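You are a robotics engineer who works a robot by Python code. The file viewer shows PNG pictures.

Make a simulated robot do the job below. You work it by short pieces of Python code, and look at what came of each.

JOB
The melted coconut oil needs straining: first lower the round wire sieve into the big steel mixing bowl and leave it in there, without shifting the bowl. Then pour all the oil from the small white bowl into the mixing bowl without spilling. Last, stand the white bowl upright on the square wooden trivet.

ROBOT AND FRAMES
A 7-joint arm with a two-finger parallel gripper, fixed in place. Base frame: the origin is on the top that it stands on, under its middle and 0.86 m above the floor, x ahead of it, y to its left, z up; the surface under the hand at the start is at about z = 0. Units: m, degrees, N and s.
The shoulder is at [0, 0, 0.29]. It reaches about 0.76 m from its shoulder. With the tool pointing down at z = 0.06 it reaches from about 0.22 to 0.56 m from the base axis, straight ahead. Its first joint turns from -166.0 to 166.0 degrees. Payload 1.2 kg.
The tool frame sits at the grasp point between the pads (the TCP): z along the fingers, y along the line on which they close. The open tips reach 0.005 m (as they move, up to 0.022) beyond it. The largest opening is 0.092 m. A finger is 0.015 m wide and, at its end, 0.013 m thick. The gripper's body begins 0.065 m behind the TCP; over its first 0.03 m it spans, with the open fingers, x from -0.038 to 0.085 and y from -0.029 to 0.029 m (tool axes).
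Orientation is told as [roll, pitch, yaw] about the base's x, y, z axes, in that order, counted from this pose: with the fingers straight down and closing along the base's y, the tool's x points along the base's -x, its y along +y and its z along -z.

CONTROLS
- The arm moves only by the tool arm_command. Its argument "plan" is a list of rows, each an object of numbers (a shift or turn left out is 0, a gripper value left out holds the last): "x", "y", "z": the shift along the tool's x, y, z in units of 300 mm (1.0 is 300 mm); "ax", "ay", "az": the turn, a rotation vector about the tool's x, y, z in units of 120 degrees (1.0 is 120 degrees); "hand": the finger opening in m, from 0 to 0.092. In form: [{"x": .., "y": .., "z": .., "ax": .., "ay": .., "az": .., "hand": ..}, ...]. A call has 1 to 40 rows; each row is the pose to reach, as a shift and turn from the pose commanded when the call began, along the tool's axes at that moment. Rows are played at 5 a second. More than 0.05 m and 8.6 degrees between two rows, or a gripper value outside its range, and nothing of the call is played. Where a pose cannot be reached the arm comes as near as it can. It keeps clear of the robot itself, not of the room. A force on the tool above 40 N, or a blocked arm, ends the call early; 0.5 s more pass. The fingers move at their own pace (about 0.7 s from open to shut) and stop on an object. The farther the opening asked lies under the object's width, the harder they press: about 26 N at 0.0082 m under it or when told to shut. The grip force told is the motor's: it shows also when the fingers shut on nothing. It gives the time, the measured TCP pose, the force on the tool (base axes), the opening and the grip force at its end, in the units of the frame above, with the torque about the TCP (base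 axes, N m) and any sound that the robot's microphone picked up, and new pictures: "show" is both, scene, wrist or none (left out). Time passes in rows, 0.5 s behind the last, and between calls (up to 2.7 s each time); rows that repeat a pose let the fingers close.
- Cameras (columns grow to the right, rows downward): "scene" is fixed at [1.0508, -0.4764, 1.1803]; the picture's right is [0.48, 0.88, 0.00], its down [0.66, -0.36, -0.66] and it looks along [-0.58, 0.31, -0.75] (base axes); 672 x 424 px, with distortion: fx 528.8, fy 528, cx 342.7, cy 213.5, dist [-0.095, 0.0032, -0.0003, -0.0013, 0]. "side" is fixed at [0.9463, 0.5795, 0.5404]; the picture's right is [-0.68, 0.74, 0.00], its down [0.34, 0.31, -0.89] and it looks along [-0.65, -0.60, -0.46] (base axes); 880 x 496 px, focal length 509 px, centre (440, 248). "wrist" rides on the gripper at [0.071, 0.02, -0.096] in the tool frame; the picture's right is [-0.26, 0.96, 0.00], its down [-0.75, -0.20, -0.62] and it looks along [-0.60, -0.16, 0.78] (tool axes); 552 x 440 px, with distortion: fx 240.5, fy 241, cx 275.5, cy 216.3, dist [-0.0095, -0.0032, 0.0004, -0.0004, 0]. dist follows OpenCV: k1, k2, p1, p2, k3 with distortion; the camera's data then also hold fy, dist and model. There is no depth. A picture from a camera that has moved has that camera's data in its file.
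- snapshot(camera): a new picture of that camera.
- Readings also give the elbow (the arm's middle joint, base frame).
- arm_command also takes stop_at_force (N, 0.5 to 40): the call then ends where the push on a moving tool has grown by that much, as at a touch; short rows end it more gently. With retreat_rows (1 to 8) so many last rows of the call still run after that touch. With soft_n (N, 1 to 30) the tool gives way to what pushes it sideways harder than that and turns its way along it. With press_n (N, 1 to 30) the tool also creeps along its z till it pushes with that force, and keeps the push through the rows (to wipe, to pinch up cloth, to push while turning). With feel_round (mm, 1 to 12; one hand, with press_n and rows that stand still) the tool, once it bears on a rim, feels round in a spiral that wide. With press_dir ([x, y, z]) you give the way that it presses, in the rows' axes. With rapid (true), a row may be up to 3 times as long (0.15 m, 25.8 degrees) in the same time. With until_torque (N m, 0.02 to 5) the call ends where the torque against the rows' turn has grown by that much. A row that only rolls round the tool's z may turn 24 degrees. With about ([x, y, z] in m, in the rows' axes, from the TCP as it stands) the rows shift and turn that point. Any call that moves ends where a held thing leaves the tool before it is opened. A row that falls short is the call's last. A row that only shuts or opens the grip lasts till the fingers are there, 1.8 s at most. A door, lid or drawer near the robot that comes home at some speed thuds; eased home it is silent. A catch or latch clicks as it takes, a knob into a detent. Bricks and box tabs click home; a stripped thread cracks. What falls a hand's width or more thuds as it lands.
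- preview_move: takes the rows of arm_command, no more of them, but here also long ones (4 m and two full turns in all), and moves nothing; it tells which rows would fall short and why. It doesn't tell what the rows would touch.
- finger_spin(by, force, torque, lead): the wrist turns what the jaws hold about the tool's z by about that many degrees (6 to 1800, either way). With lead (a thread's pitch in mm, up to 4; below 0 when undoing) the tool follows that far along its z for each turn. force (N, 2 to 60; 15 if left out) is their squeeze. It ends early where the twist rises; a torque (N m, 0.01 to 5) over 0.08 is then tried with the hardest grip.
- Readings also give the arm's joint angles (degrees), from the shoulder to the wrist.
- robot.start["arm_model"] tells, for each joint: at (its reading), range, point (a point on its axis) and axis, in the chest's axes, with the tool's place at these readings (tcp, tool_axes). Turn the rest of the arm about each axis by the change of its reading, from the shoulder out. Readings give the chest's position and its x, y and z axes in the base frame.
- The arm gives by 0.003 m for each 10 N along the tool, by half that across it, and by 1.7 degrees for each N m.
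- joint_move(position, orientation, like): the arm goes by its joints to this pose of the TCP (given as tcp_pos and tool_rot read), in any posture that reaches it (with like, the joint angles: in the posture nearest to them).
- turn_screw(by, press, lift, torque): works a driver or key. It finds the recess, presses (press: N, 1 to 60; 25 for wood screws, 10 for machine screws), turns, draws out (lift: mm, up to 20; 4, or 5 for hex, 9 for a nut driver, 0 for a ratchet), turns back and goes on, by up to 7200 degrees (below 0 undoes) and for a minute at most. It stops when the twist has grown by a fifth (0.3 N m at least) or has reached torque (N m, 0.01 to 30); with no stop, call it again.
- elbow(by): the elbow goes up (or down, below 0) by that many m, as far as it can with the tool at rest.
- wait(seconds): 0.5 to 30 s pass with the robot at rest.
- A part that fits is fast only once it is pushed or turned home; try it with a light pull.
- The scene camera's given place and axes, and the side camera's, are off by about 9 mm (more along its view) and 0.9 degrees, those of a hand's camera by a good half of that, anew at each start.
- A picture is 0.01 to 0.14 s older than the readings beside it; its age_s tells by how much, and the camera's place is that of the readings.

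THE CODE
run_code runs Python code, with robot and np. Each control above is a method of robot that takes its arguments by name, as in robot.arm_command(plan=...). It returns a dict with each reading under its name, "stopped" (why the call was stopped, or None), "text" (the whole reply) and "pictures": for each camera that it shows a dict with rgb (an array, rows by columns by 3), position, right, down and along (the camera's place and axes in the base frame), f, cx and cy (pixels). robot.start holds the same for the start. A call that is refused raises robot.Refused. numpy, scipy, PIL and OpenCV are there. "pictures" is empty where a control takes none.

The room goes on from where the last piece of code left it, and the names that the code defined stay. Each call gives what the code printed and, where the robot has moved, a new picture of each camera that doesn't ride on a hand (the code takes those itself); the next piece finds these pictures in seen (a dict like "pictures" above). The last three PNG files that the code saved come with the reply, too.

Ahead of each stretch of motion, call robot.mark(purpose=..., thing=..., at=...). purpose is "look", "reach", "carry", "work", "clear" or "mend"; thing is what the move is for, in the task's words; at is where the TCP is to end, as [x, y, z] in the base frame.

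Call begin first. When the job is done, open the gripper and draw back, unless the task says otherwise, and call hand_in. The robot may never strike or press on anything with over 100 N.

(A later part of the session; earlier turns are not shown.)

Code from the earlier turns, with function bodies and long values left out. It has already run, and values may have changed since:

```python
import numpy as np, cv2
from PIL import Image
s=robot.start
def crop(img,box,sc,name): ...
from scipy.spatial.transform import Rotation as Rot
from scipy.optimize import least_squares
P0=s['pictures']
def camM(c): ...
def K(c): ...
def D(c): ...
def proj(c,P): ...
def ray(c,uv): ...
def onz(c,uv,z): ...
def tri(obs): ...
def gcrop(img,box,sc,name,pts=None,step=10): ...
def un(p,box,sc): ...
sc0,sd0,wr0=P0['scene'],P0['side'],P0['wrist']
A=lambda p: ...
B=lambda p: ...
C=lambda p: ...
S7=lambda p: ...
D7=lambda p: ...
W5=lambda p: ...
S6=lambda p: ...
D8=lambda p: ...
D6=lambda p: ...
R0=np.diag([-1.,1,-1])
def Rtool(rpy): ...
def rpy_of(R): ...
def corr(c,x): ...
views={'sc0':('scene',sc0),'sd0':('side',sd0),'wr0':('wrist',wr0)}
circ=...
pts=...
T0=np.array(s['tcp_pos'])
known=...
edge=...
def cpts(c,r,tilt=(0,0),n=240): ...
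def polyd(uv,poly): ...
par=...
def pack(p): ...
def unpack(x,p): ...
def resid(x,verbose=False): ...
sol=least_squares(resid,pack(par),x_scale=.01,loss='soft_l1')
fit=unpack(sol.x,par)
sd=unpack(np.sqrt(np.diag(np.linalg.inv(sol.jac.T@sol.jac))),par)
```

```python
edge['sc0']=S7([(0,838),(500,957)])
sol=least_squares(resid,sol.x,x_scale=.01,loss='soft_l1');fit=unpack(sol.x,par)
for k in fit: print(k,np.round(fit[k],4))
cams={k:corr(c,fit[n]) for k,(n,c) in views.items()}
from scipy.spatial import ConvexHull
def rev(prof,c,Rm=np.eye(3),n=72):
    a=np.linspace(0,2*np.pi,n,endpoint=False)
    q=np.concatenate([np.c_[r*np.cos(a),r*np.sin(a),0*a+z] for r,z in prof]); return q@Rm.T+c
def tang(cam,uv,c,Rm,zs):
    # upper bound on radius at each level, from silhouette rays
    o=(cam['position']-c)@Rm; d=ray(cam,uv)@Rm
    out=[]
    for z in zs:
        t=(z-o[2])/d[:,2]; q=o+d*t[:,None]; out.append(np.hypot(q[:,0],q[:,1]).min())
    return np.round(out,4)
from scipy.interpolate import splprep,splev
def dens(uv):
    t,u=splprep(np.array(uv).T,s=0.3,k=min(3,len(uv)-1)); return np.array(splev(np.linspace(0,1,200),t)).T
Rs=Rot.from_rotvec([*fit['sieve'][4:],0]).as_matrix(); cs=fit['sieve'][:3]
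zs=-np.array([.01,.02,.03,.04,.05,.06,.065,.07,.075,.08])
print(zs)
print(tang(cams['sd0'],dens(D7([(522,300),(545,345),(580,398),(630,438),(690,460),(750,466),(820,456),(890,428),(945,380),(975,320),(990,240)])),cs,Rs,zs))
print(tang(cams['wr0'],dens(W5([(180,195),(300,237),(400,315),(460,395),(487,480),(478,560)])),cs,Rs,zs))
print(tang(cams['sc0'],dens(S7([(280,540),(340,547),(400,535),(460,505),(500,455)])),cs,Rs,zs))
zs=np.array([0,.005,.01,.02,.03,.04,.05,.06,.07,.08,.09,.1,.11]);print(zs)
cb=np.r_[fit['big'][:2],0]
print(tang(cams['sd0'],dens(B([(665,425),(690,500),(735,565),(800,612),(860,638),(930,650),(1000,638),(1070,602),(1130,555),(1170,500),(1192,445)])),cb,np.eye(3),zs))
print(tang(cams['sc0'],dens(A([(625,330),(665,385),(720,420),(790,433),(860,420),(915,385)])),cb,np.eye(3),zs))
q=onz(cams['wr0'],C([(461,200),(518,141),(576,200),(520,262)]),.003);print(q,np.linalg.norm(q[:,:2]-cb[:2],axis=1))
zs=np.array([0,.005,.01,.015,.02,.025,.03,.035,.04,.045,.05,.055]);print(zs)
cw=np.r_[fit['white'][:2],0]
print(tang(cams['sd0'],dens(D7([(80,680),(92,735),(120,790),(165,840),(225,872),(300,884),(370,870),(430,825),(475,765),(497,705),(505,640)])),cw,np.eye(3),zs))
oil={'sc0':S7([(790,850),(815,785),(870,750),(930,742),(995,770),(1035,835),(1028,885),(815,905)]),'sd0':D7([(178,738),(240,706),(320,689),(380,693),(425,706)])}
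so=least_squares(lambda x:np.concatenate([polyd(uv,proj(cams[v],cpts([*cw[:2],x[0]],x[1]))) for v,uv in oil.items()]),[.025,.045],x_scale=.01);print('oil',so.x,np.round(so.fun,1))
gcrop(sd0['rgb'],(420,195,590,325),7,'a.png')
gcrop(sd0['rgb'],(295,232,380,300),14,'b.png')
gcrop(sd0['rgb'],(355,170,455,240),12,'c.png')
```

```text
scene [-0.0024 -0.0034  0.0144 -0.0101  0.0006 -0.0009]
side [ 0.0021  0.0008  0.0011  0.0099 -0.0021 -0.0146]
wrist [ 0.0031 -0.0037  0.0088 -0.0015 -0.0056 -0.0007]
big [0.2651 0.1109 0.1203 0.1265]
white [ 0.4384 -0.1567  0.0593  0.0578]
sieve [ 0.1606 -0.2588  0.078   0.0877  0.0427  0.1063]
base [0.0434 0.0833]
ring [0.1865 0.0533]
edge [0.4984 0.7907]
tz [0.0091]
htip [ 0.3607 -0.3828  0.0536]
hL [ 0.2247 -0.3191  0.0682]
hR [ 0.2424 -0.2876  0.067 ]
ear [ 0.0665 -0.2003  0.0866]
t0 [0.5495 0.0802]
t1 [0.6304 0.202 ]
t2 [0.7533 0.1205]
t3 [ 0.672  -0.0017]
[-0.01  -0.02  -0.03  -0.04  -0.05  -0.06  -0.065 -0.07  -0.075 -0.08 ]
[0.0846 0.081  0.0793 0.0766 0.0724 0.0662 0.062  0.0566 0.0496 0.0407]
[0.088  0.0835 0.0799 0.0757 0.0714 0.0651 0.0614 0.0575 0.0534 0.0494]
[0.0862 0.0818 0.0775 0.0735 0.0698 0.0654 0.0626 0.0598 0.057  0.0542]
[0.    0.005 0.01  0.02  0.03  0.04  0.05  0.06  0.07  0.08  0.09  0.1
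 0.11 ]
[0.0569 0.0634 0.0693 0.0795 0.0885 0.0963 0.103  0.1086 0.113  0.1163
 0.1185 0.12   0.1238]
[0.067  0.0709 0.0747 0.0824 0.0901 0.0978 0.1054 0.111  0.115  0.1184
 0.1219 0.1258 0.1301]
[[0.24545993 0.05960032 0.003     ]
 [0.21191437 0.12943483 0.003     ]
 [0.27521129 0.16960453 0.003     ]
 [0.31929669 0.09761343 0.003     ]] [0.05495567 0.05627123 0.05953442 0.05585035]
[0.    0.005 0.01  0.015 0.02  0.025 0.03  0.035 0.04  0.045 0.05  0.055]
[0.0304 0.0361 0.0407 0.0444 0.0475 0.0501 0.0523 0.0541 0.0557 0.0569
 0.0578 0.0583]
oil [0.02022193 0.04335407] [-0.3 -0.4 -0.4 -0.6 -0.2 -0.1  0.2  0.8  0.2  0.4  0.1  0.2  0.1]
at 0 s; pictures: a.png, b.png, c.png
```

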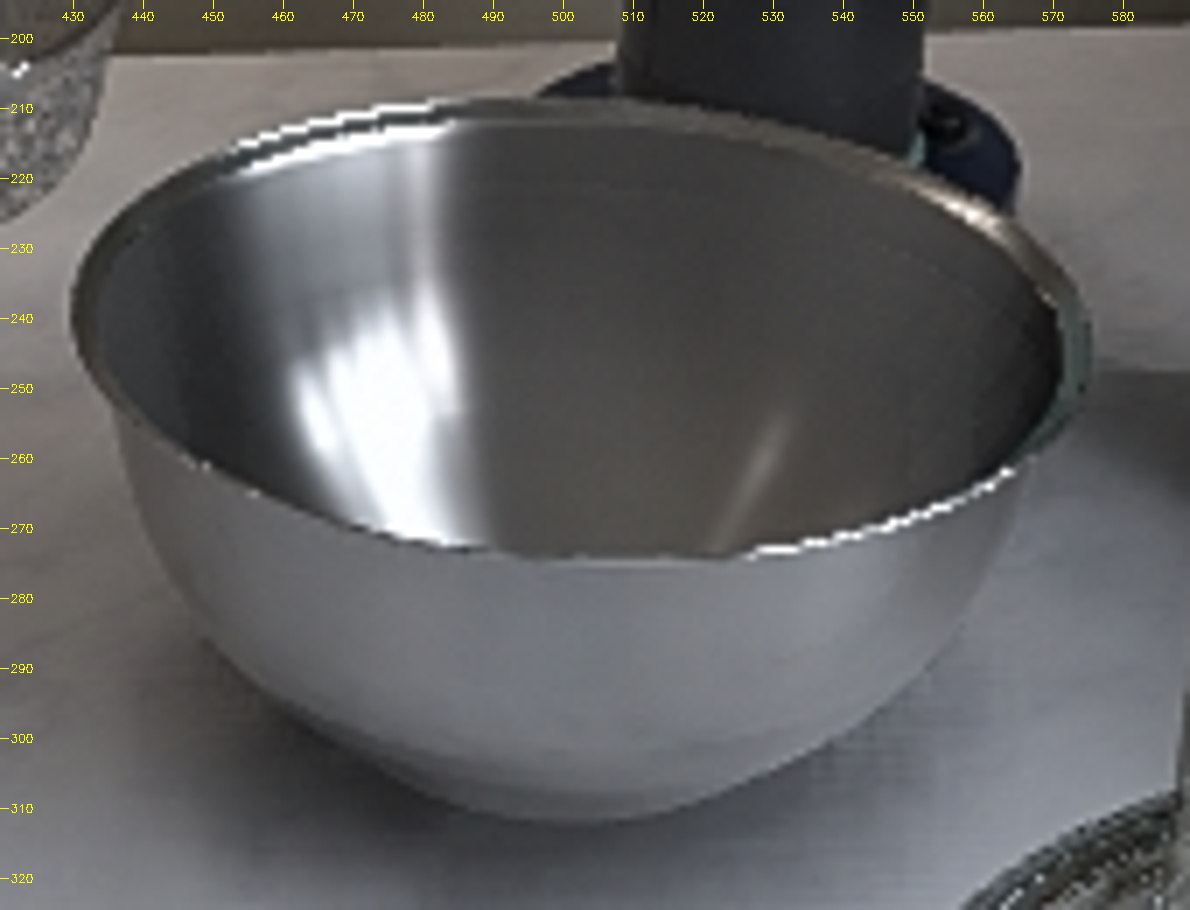

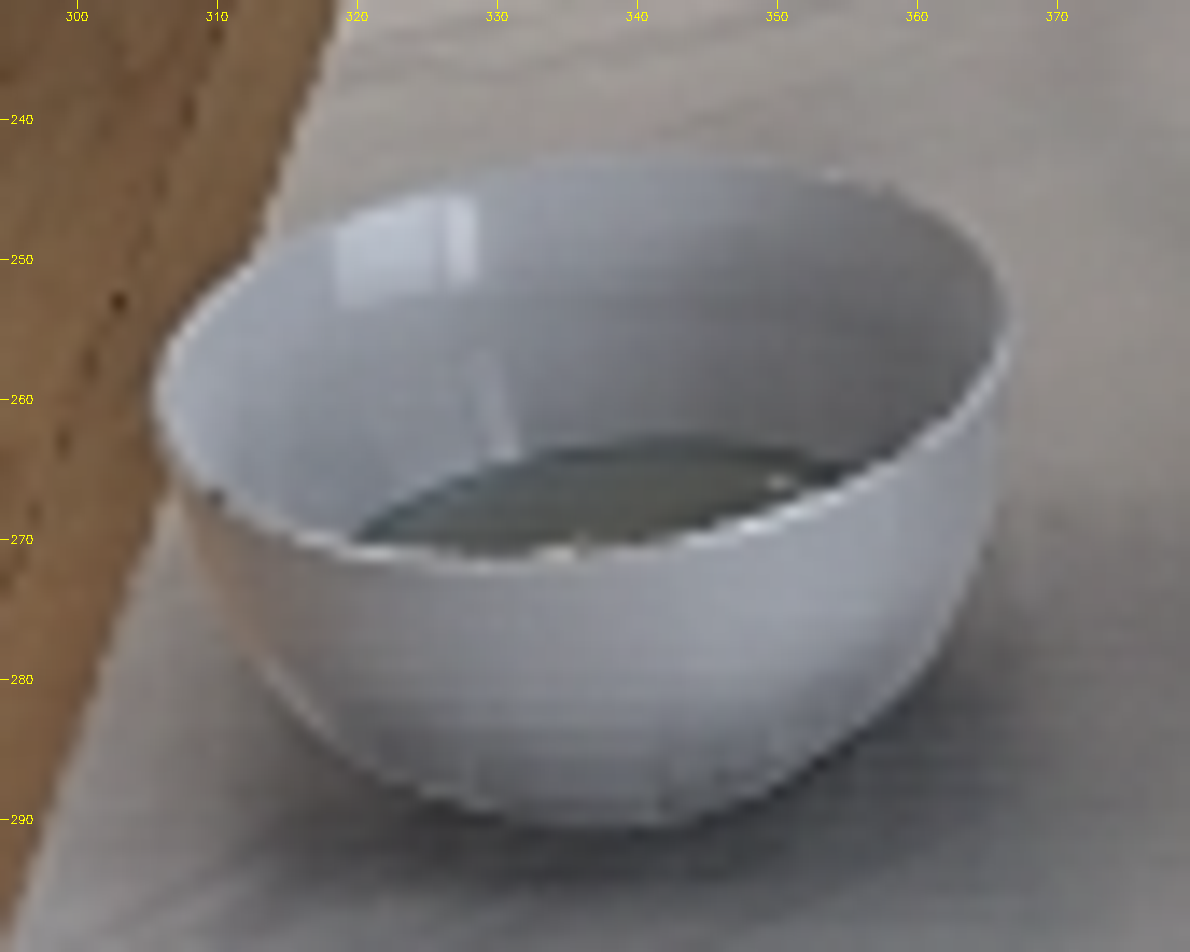

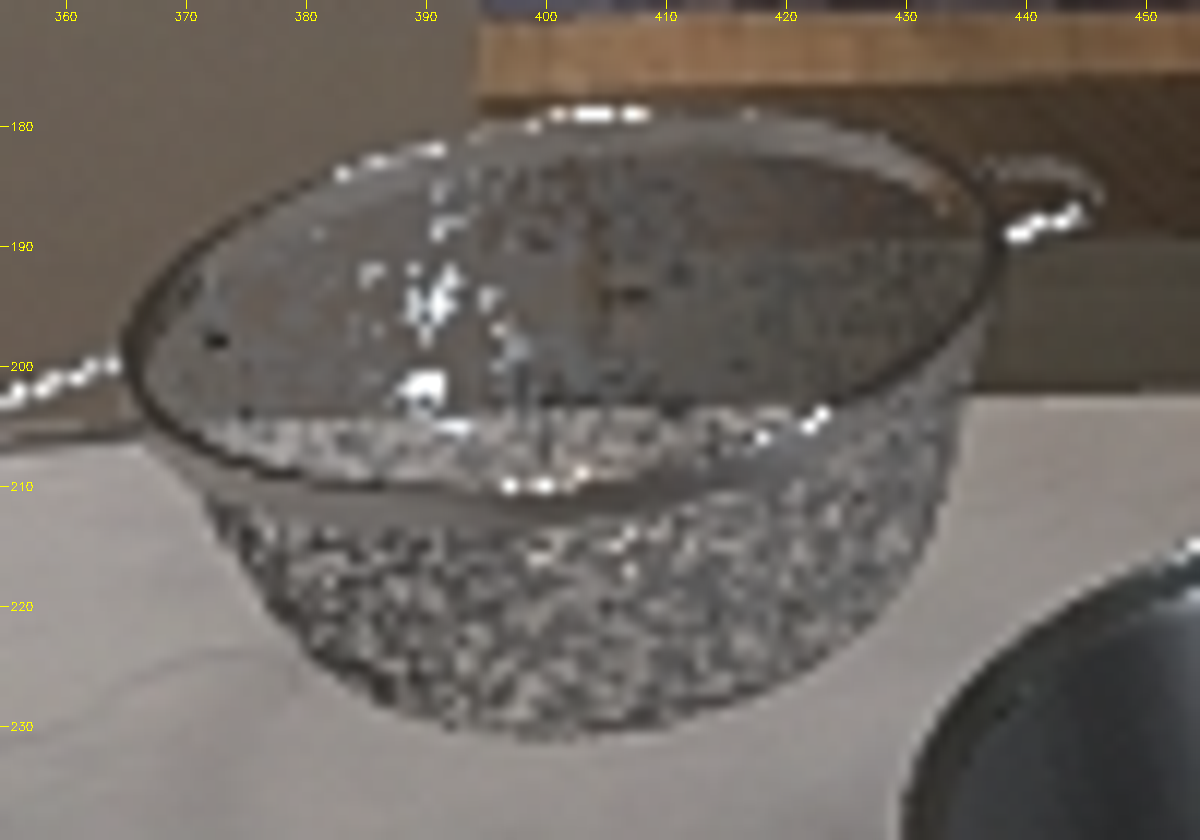

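```python
from scipy.optimize import minimize
bz=np.array([.003,.01,.02,.03,.04,.05,.06,.07,.08,.09,.1,.117,.1215]);br=np.array([.055,.067,.078,.087,.095,.1015,.107,.1115,.115,.117,.1185,.121,.126])
sp=np.array([(.0895,0),(.085,-.007),(.079,-.03),(.072,-.05),(.065,-.06),(.056,-.069),(.045,-.073),(.03,-.075)])
SP=np.r_[sp,sp*[-1,1],[(-.1125,0),(-.111,-.0015)]]
def floor(r): return np.interp(np.abs(r),br,bz)
def zrest(u,a):
    c,s_=np.cos(a),np.sin(a); X=u+SP[:,0]*c-SP[:,1]*s_; Z=SP[:,0]*s_+SP[:,1]*c
    need=floor(X)-Z; h=.1215+.0016/c-(.126-u)*np.tan(a)
    return need.max(),need.argmax(),h
for u in (-.015,-.01,-.005,0,.005,.01,.015,.02):
    al=np.radians(np.arange(0,30,.1)); r=np.array([zrest(u,a) for a in al]); z=np.maximum(r[:,0],r[:,2])
    com=z+.025*np.sin(al)-.015*np.cos(al); i=com.argmin(); print(u,round(np.degrees(al[i]),1),round(z[i],4),SP[int(r[i,1])],round(com[i],4))
# handle wires in the sieve plane
def onplane(cam,uv,c,n):
    d=ray(cam,uv);t=((c-cam['position'])@n)/(d@n);return cam['position']+d*t[:,None]
hx=fit['htip']-cs;hx/=np.linalg.norm(hx);hn=Rs[:,2]-hx*(Rs[:,2]@hx);hn/=np.linalg.norm(hn);hy=np.cross(hn,hx);H=np.c_[hx,hy,hn];print(H,np.degrees(np.arctan2(hx[1],hx[0])),np.degrees(np.arcsin(hx[2])))
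print(np.round((onplane(cams['sc0'],S7([(256,590),(245,650),(220,770),(196,865),(308,600),(297,665),(285,765),(270,850)]),cs,hn)-cs)@H,4))
print(np.round((onplane(cams['wr0'],W5([(272,740),(295,800),(335,915),(320,742),(343,812),(388,920)]),cs,hn)-cs)@H,4))
AM=s['arm_model']
def fk(q,allp=False):
    T=np.eye(4);P=[]
    for i in range(7):
        a=np.array(AM['axis'][i]);p=np.array(AM['point'][i]);P.append((T@np.r_[p,1])[:3]+[0,0,.2911])
        R=Rot.from_rotvec(a/np.linalg.norm(a)*np.radians(q[i]-AM['at'][i])).as_matrix();M=np.eye(4);M[:3,:3]=R;M[:3,3]=p-R@p;T=T@M
    pos=(T@np.r_[AM['tcp'],1])[:3]+[0,0,.2911];R=T[:3,:3]@np.array(AM['tool_axes']).T
    return (pos,R,np.array(P)) if allp else (pos,R)
cur=[np.array(s['tcp_pos']),Rtool(s['tool_rot'])]
def rows(poses,base=None):
    p0,Rb=base or cur;out=[]
    for t in poses:
        d=Rb.T@(np.array(t[0])-p0)/.3;rv=Rot.from_matrix(Rb.T@t[1]).as_rotvec(degrees=True)/120
        r=dict(zip(['x','y','z','ax','ay','az'],map(float,np.r_[d,rv])))
        if len(t)>2 and t[2] is not None:r['hand']=float(t[2])
        out.append(r)
    return out
g=cs+hx*.15
print(g)
print(robot.preview_move(plan=rows([(g+[0,0,.1],Rtool([0,0,-32])),(g+[0,0,.008],Rtool([0,0,-32])),(g+[0,0,.2],Rtool([0,-10,-32])),([.37,.21,.27],Rtool([0,-24,45])),([.37,.21,.135],Rtool([0,-24,45]))]))['text'])
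```

```text
-0.015 0.0 0.1231 [-0.111  -0.0015] 0.1081
-0.01 1.1 0.1205 [-0.1125  0.    ] 0.106
-0.005 8.7 0.1031 [-0.1125  0.    ] 0.092
0 13.9 0.092 [-0.1125  0.    ] 0.0834
0.005 17.1 0.086 [-0.045 -0.073] 0.079
0.01 17.7 0.0862 [-0.045 -0.073] 0.0795
0.015 18.3 0.0865 [-0.045 -0.073] 0.0801
0.02 18.6 0.0877 [ 0.056 -0.069] 0.0814
[[ 0.84546051  0.52492401  0.09824107]
 [-0.52393059  0.8509243  -0.03774364]
 [-0.10340826 -0.01956074  0.99444664]] -31.78643185770537 -5.935467117354891
[[ 0.1175 -0.0085 -0.    ]
 [ 0.1418 -0.0085 -0.    ]
 [ 0.1892 -0.0096  0.    ]
 [ 0.2255 -0.0119  0.    ]
 [ 0.1202  0.0109  0.    ]
 [ 0.1465  0.011   0.    ]
 [ 0.1856  0.0129 -0.    ]
 [ 0.2181  0.0127  0.    ]]
[[ 0.1221 -0.0091 -0.    ]
 [ 0.1543 -0.0096 -0.    ]
 [ 0.2249 -0.0128  0.    ]
 [ 0.1173  0.0104 -0.    ]
 [ 0.1554  0.0091 -0.    ]
 [ 0.221   0.0111 -0.    ]]
[ 0.28744544 -0.33743436  0.06252032]
every row is in reach
at 0 s; pictures: scene, side
```

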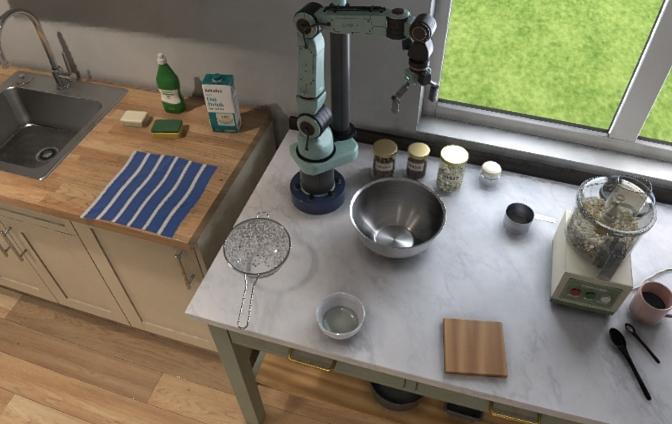

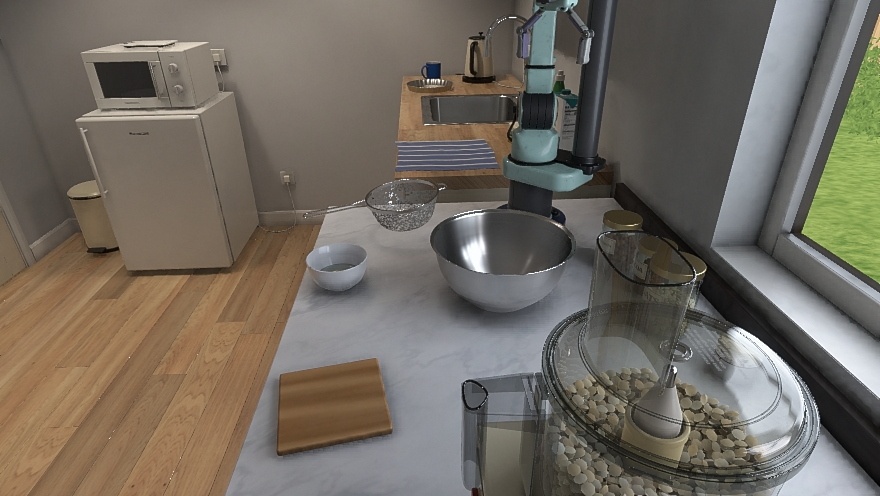

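```python
from scipy.interpolate import PchipInterpolator, CubicSpline
from scipy.spatial.transform import Slerp
def ease(n,a=.3,b=.3):
    t=np.linspace(0,1,2001);v=np.minimum(1,np.minimum(t/max(a,1e-6),(1-t)/max(b,1e-6)));c=np.cumsum(v);c/=c[-1]
    return np.interp(np.arange(1,n+1)/n,t,c)
def bez(cp,u):
    from math import comb
    cp=np.array(cp,float);n=len(cp)-1;t=np.linspace(0,1,600)
    P=sum(comb(n,i)*((1-t)**(n-i)*t**i)[:,None]*cp[i] for i in range(n+1))
    L=np.r_[0,np.cumsum(np.linalg.norm(np.diff(P,axis=0),axis=1))];L/=max(L[-1],1e-9)
    return np.array([np.interp(u,L,P[:,k]) for k in range(3)]).T
def sstep(u,a=0,b=1):
    x=np.clip((u-a)/(b-a),0,1);return x*x*(3-2*x)
def slerp(Ra,Rb,u): return Slerp([0,1],Rot.from_matrix([Ra,Rb]))(np.clip(u,0,1)).as_matrix()
def steps(poses):
    ps=[cur]+list(poses)
    return round(max(np.linalg.norm(np.array(a[0])-b[0]) for a,b in zip(ps,ps[1:])),4),round(max(np.degrees(Rot.from_matrix(a[1].T@b[1]).magnitude()) for a,b in zip(ps,ps[1:])),2)
log=[]
def go(poses,**kw):
    global cur,last
    r=robot.arm_command(plan=rows(poses),**kw);last=r;log.append(r);print(r['text'])
    if r['stopped']: cur=[np.array(r['tcp_pos']),Rtool(r['tool_rot'])]
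    else: cur=[np.array(poses[-1][0],float),poses[-1][1]]
    print('aim',np.round(poses[-1][0],4),np.round(rpy_of(poses[-1][1]),1))
    return r
g=cs+hx*.145+hy*.0005
Rg=Rtool([0,0,-31.8]);pre=g+[0,0,.065]
u=ease(19);P=bez([cur[0],[.36,-.05,.38],pre+[0,0,.16],pre],u);RR=slerp(cur[1],Rg,sstep(u,0,.9))
poses=[(p,R,float(.092-.042*sstep(x,.3,.8))) for p,R,x in zip(P,RR,u)]
print(steps(poses))
robot.mark(purpose='reach',thing='round wire sieve',at=list(map(float,g+[0,0,.007])))
r=go(poses,show='wrist')
wr1=r['pictures']['wrist']
def sieve_model(c,Hm):
    a=np.linspace(0,2*np.pi,90);ring=np.c_[.0877*np.cos(a),.0877*np.sin(a),0*a]
    sx=np.linspace(.086,.225,40);wy=np.interp(sx,[.086,.118,.15,.225],[.018,.0097,.0097,.012])
    q=np.r_[ring,np.c_[sx,wy,0*sx],np.c_[sx,-wy,0*sx],[[.2367,0,0],[-.111,0,0]]];return q@Hm.T+c
gcrop(wr1['rgb'],(0,0,552,440),2,'a.png',proj(corr(wr1,fit['wrist']),sieve_model(cs,H)),step=50)
```

```text
(np.float64(0.047), np.float64(3.96))
clock: 4.3
tcp_pos: [0.2827, -0.3352, 0.1274]
tool_rot: [0.1, -0.1, -31.8]
contact_force: [-0.2, -0.4, 0.5]
moment: [-0.01, 0.01, -0.02]
gripper_width: 0.0506
finger_force: 0.0
joint angles: [46.2, 42.6, -6.6, 89.8, -6.7, 47.6, -14.3]
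elbow: [0.1487, -0.1623, 0.4831]
joints allow a turn about the tool's z of: [230.0, -190.0]
chest position: [0.0001, -0.0002, 0.2911]
chest axes: [[1.0, 0.0, 0.0], [0.0, 1.0, 0.0], [0.0, 0.0, 1.0]]
aim [ 0.2835 -0.3344  0.128 ] [  0.    0.  -31.8]
at 4 s; pictures: scene, side, a.png
```

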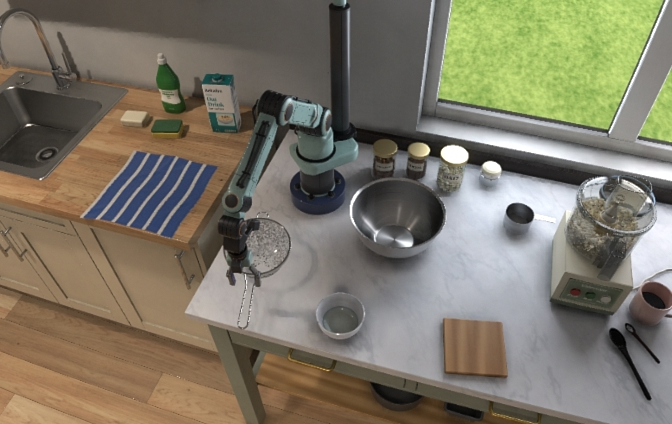

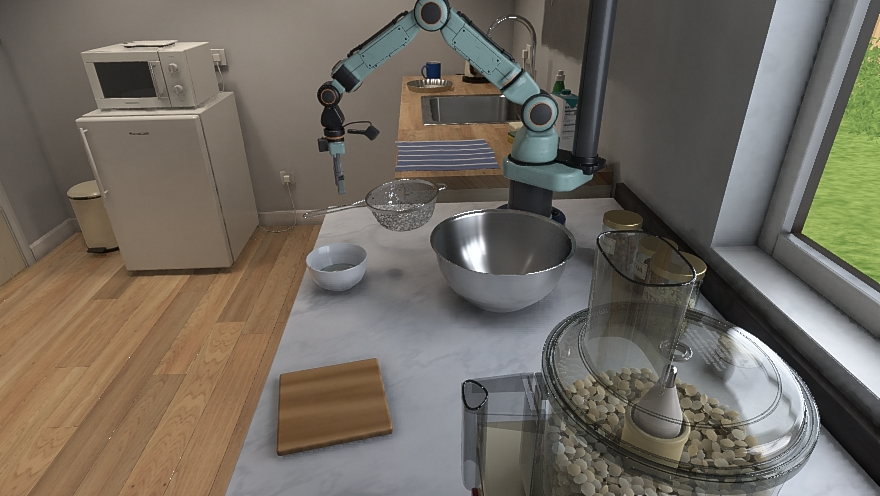

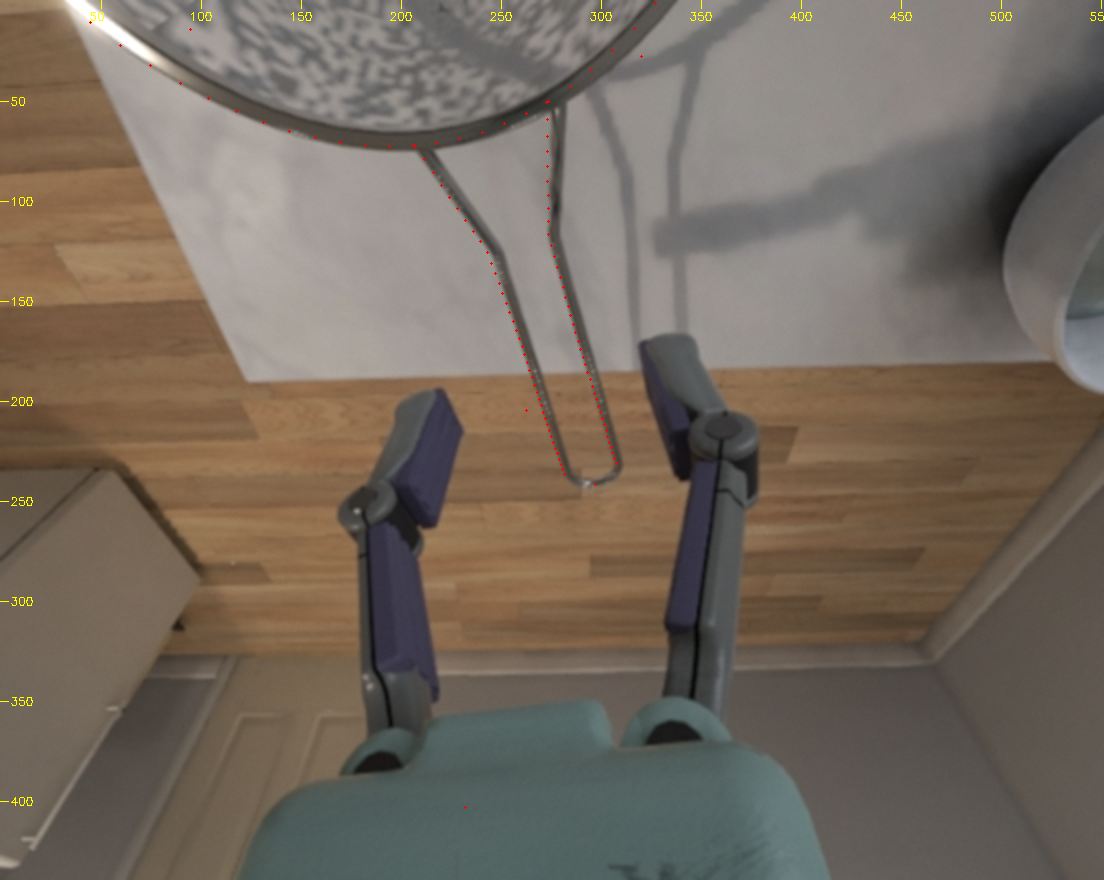

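```python
g=cs+hx*.144+hy*.002
gp=g+[0,0,.007]
u=ease(5,.2,.5);P=bez([cur[0],gp],u)
poses=[(p,Rg,.05) for p in P]+[(gp,Rg,0.0)]
r=go(poses,show='wrist')
wr2=r['pictures']['wrist']
gcrop(wr2['rgb'],(0,0,552,440),2,'a.png',proj(corr(wr2,fit['wrist']),sieve_model(cs,H)),step=50)
def snap(n): return robot.snapshot(camera=n)['pictures'][n]
c=snap('side');gcrop(c['rgb'],(290,130,460,250),7,'b.png',proj(corr(c,fit['side']),sieve_model(cs,H)))
```

```text
clock: 6.6
tcp_pos: [0.2826, -0.3333, 0.0712]
tool_rot: [0.2, -0.1, -31.8]
contact_force: [-0.5, -0.4, 0.1]
moment: [0.01, -0.05, 0.02]
gripper_width: 0.0254
finger_force: 25.9
joint angles: [46.1, 50.0, -6.4, 90.1, -6.5, 39.8, -14.3]
elbow: [0.1638, -0.1794, 0.4513]
joints allow a turn about the tool's z of: [230.0, -190.0]
chest position: [0.0001, -0.0002, 0.2911]
chest axes: [[1.0, 0.0, 0.0], [0.0, 1.0, 0.0], [0.0, 0.0, 1.0]]
aim [ 0.2834 -0.3326  0.0701] [  0.    0.  -31.8]
at 7 s; pictures: scene, side, a.png, b.png
```

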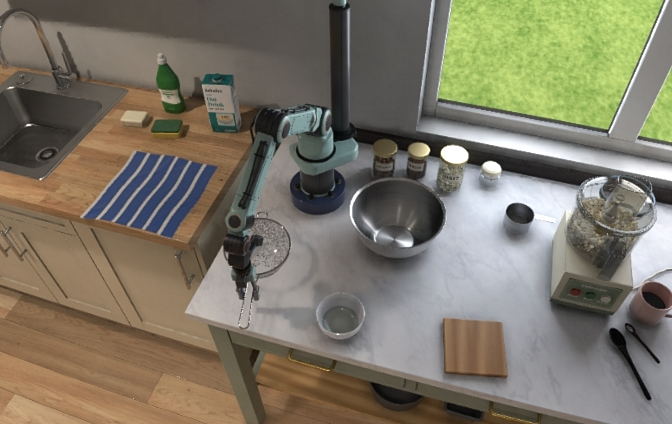

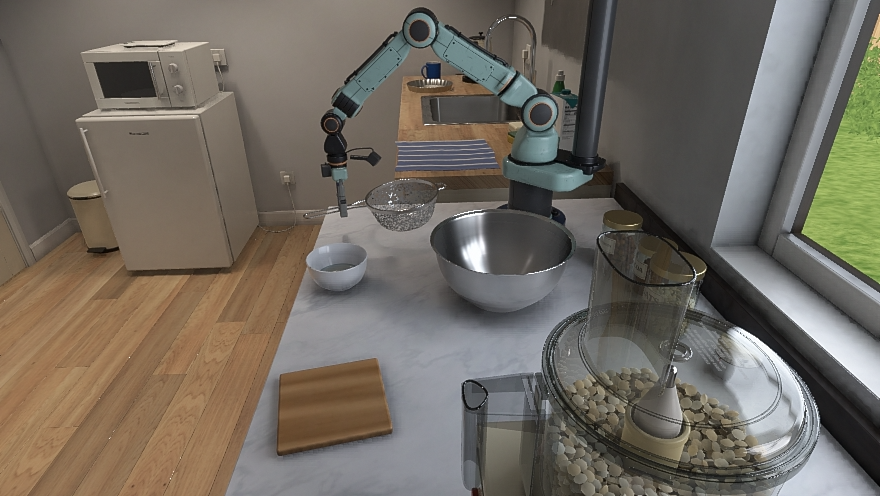

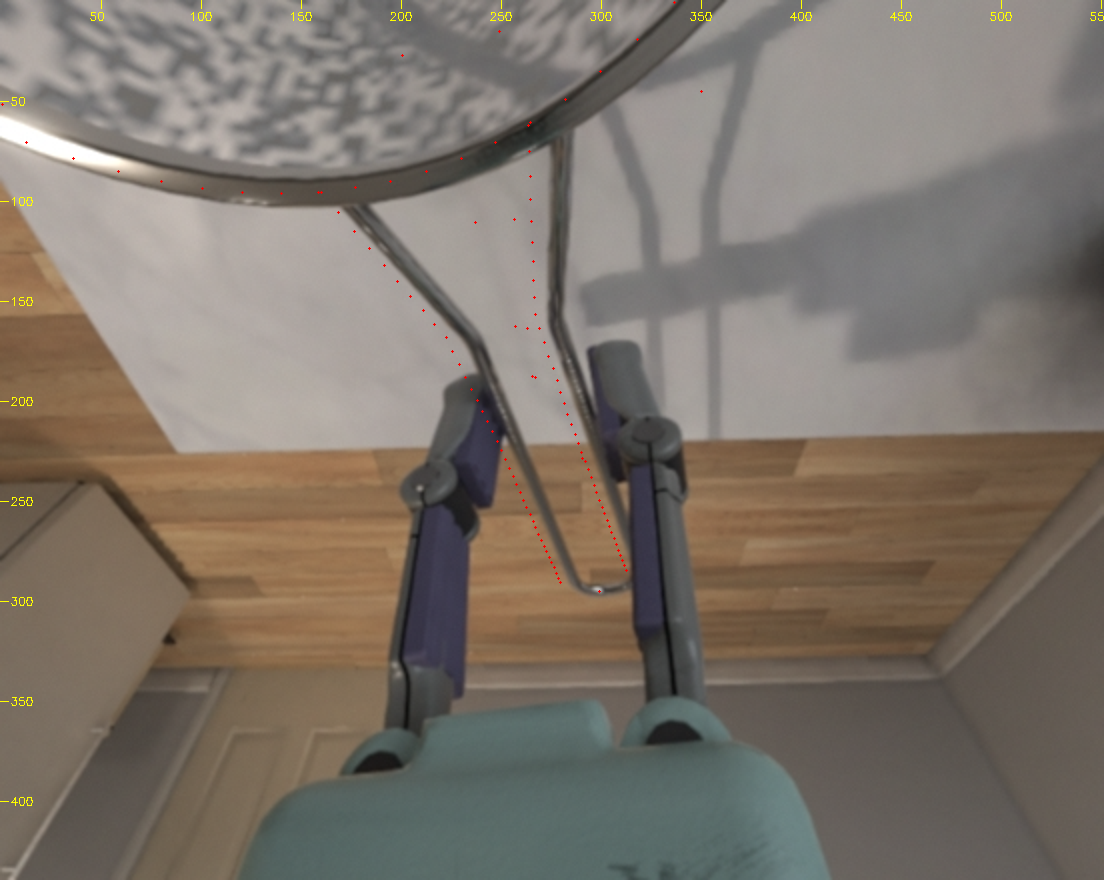

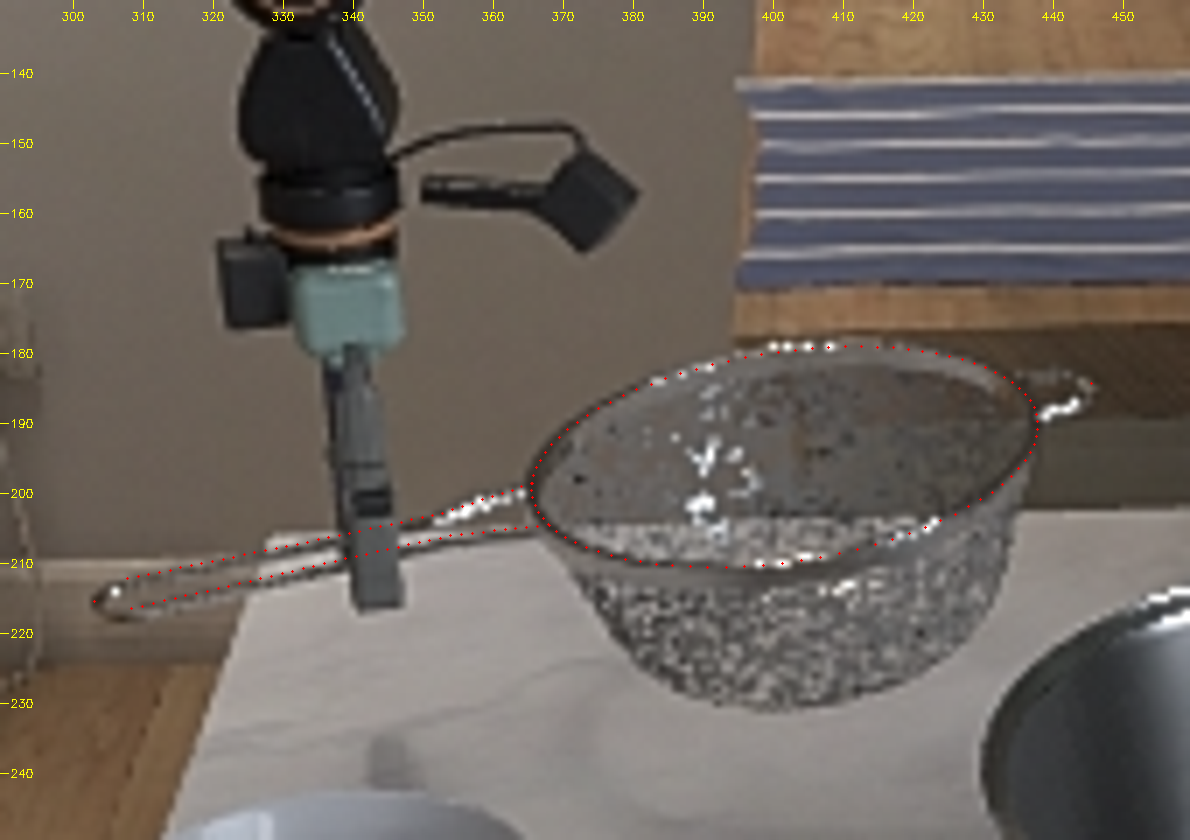

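```python
Tg=(np.array(r['tcp_pos']),Rtool(r['tool_rot']))
cs_t=Tg[1].T@(cs+hy*.002-Tg[0]);H_t=Tg[1].T@H
def tool_for_sieve(c,yaw,tilt):
    Hm=Rot.from_euler('xyz',[0,-tilt,yaw],degrees=True).as_matrix();R=Hm@H_t.T;return np.array(c)-R@cs_t,R
YH=45;eh=np.array([np.cos(np.radians(YH)),np.sin(np.radians(YH)),0])
fin=tool_for_sieve(cb+eh*.009+[0,0,.086],YH,18);print(fin[0],rpy_of(fin[1]))
robot.mark(purpose='carry',thing='round wire sieve',at=list(map(float,fin[0])))
u=ease(6,.5,.3);P=bez([cur[0],cur[0]+[0,0,.04],cur[0]+[.008,.003,.07]],u)
r=go([(p,Rg) for p in P],show='wrist')
def held(r): 
    R=Rtool(r['tool_rot']);return np.array(r['tcp_pos'])+R@cs_t,R@H_t
wr3=r['pictures']['wrist']
gcrop(wr3['rgb'],(0,0,552,440),2,'a.png',proj(corr(wr3,fit['wrist']),sieve_model(*held(r))),step=50)
c=snap('side');gcrop(c['rgb'],(290,110,460,240),7,'b.png',proj(corr(c,fit['side']),sieve_model(*held(r))))
```

```text
[0.36658073 0.21077229 0.13774779] [  1.37947607 -24.03397528  44.85542516]
clock: 8.2
tcp_pos: [0.2914, -0.3318, 0.1408]
tool_rot: [0.0, -0.2, -31.9]
contact_force: [0.8, -0.1, -1.8]
moment: [-0.07, -0.11, 0.02]
gripper_width: 0.0254
finger_force: 25.4
joint angles: [45.2, 41.6, -6.3, 88.7, -6.6, 49.5, -13.0]
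elbow: [0.1485, -0.1536, 0.4847]
joints allow a turn about the tool's z of: [230.0, -200.0]
chest position: [0.0001, -0.0002, 0.2911]
chest axes: [[1.0, 0.0, 0.0], [0.0, 1.0, 0.0], [0.0, 0.0, 1.0]]
aim [ 0.2914 -0.3296  0.1401] [  0.    0.  -31.8]
at 8 s; pictures: scene, side, a.png, b.png
```

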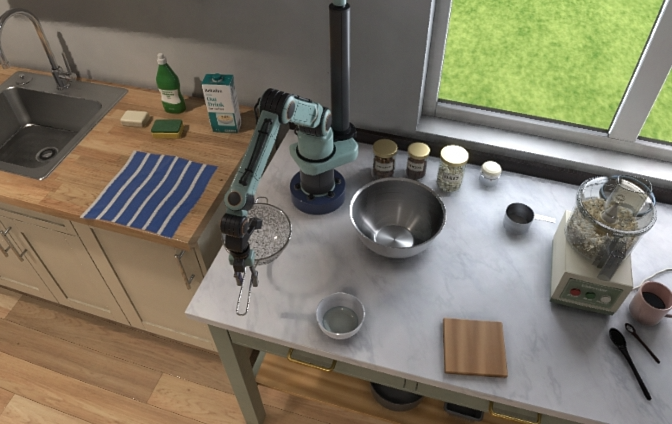

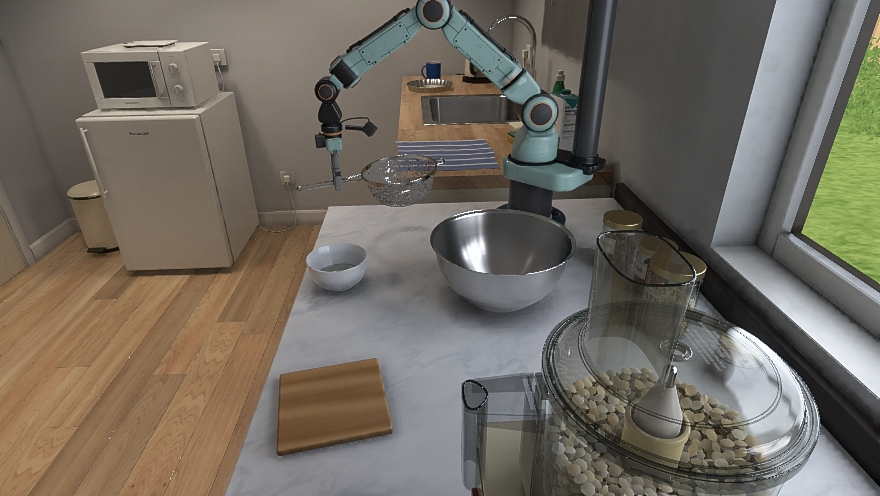

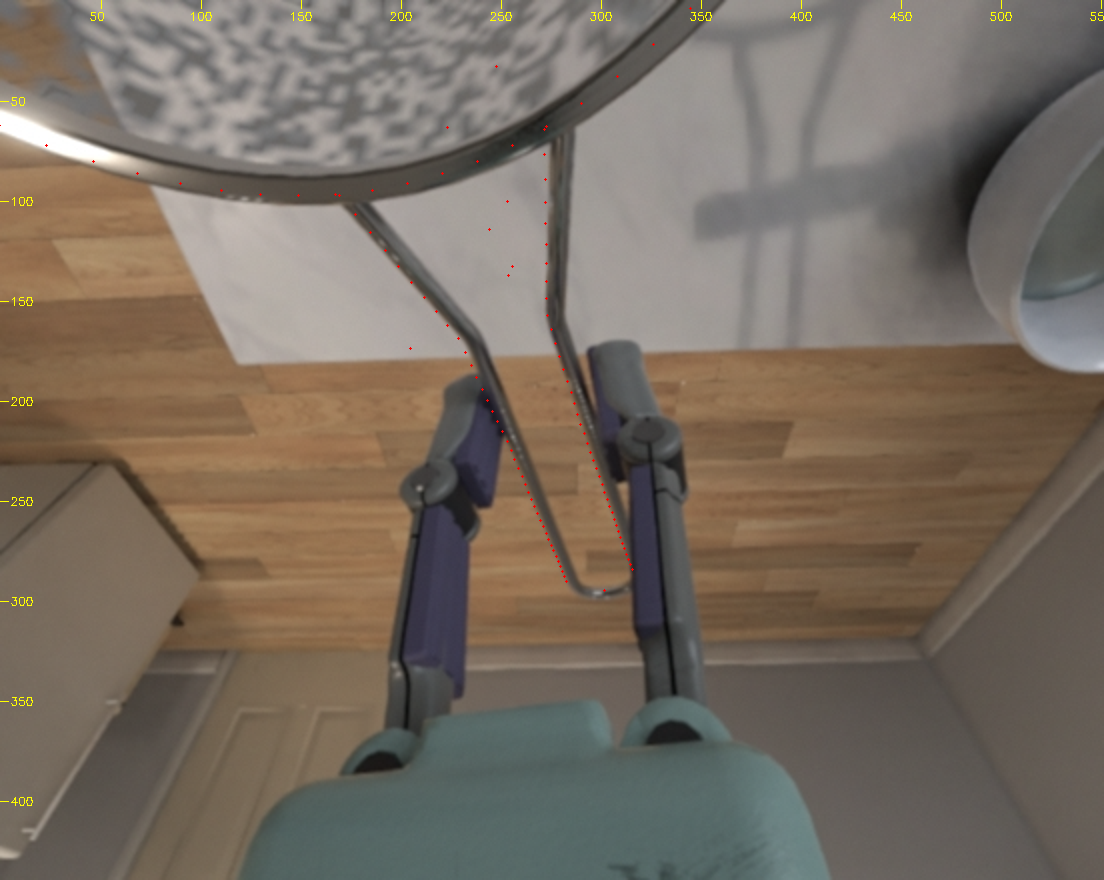

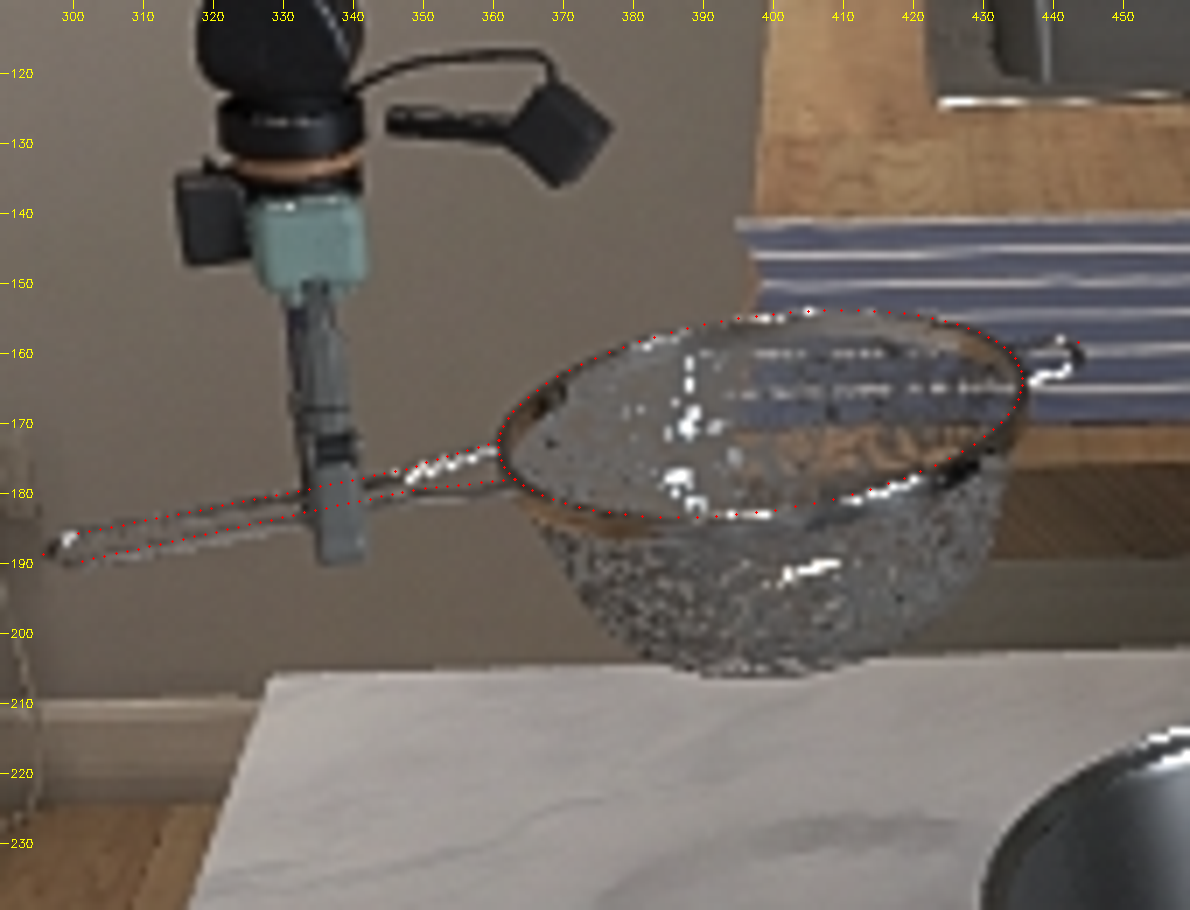

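```python
c0=cur[0]+cur[1]@cs_t
cE=cb+eh*.011+[0,0,.15]
u=ease(24,.25,.35)
Pc=bez([c0,c0+[.05,.03,.09],[.34,-.08,.27],cE+[0.005,-.005,.17],cE+[0,0,.1],cE],u)
ang=np.degrees(np.arctan2(Pc[:,1],Pc[:,0]));a0=np.degrees(np.arctan2(c0[1],c0[0]));f=np.clip((ang-a0)/(ang[-1]-a0),0,1)
e0=Rot.from_matrix(cur[1]@H_t).as_euler('xyz',degrees=True)
poses=[];cl=[]
rim=cpts(fit['big'][:3],.1265)
for c_,fi,ui in zip(Pc,f,u):
    k=sstep(ui,.2,1)
    Hm=Rot.from_euler('xyz',[e0[0]*(1-k),e0[1]+(-18.5-e0[1])*k,e0[2]+(YH-e0[2])*fi],degrees=True).as_matrix();R=Hm@H_t.T
    poses.append((c_-R@cs_t,R))
    q=np.r_[rev([(np.interp(z,sp[::-1,1],sp[::-1,0]),z) for z in np.linspace(-.075,0,16)]+[(.015,-.075)],c_,Hm,48),sieve_model(c_,Hm)]
    cl.append((*np.round(c_,3),round(np.linalg.norm(q[:,None]-rim[None],axis=2).min(),3),round(np.hypot(q[:,0],q[:,1]).min(),3)))
cl=np.array(cl);print(cl,steps(poses))
pv=robot.preview_move(plan=rows(poses))['text'];print(pv)
assert cl[:,3].min()>.02 and cl[:,4].min()>.16 and 'every row' in pv
r=go(poses,show='wrist')
def over(r,sv=None):
    sv=sv or held(r)
    M=np.r_[sieve_model(*sv),cpts(fit['big'][:3],.1265,n=90)]
    c=snap('wrist');cc=corr(c,fit['wrist']);q=(M-cc['position'])@camM(cc).T;ok=q[:,2]>.5*np.hypot(q[:,0],q[:,1])
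    gcrop(c['rgb'],(0,0,552,440),2,'a.png',proj(cc,M[ok]),step=50)
    c=snap('side');gcrop(c['rgb'],(410,150,590,325),6,'b.png',proj(corr(c,fit['side']),M))
    c=snap('scene');gcrop(c['rgb'],(335,140,505,275),7,'c.png',proj(corr(c,fit['scene']),M))
over(r)
```

```text
[[ 0.172 -0.253  0.149  0.162  0.21 ]
 [ 0.176 -0.25   0.156  0.16   0.21 ]
 [ 0.182 -0.245  0.165  0.156  0.21 ]
 [ 0.192 -0.236  0.178  0.15   0.209]
 [ 0.205 -0.222  0.192  0.14   0.206]
 [ 0.22  -0.203  0.207  0.125  0.203]
 [ 0.235 -0.18   0.221  0.107  0.199]
 [ 0.248 -0.154  0.233  0.092  0.195]
 [ 0.259 -0.127  0.244  0.078  0.192]
 [ 0.268 -0.099  0.253  0.069  0.189]
 [ 0.276 -0.07   0.26   0.069  0.187]
 [ 0.281 -0.039  0.266  0.07   0.186]
 [ 0.284 -0.009  0.27   0.072  0.187]
 [ 0.285  0.022  0.271  0.074  0.189]
 [ 0.284  0.053  0.267  0.074  0.193]
 [ 0.281  0.082  0.256  0.076  0.197]
 [ 0.278  0.102  0.237  0.073  0.2  ]
 [ 0.275  0.112  0.216  0.063  0.202]
 [ 0.274  0.117  0.196  0.051  0.203]
 [ 0.273  0.118  0.18   0.04   0.203]
 [ 0.273  0.119  0.167  0.034  0.203]
 [ 0.273  0.119  0.157  0.032  0.203]
 [ 0.273  0.119  0.152  0.032  0.203]
 [ 0.273  0.119  0.15   0.032  0.203]] (np.float64(0.0462), np.float64(6.63))
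every row is in reach
clock: 13.4
tcp_pos: [0.3668, 0.2113, 0.2029]
tool_rot: [1.6, -24.6, 44.8]
contact_force: [0.0, 0.2, -0.2]
moment: [0.07, -0.08, 0.01]
gripper_width: 0.0254
finger_force: 25.5
joint angles: [-10.0, 22.5, 18.4, 112.9, -2.5, 22.8, -17.9]
elbow: [0.1346, 0.03, 0.543]
joints allow a turn about the tool's z of: [200.0, -160.0]
chest position: [0.0001, -0.0002, 0.2911]
chest axes: [[1.0, 0.0, 0.0], [0.0, 1.0, 0.0], [0.0, 0.0, 1.0]]
aim [0.3677 0.2119 0.2029] [  1.4 -24.5  44.9]
at 13 s; pictures: scene, side, a.png, b.png, c.png
```

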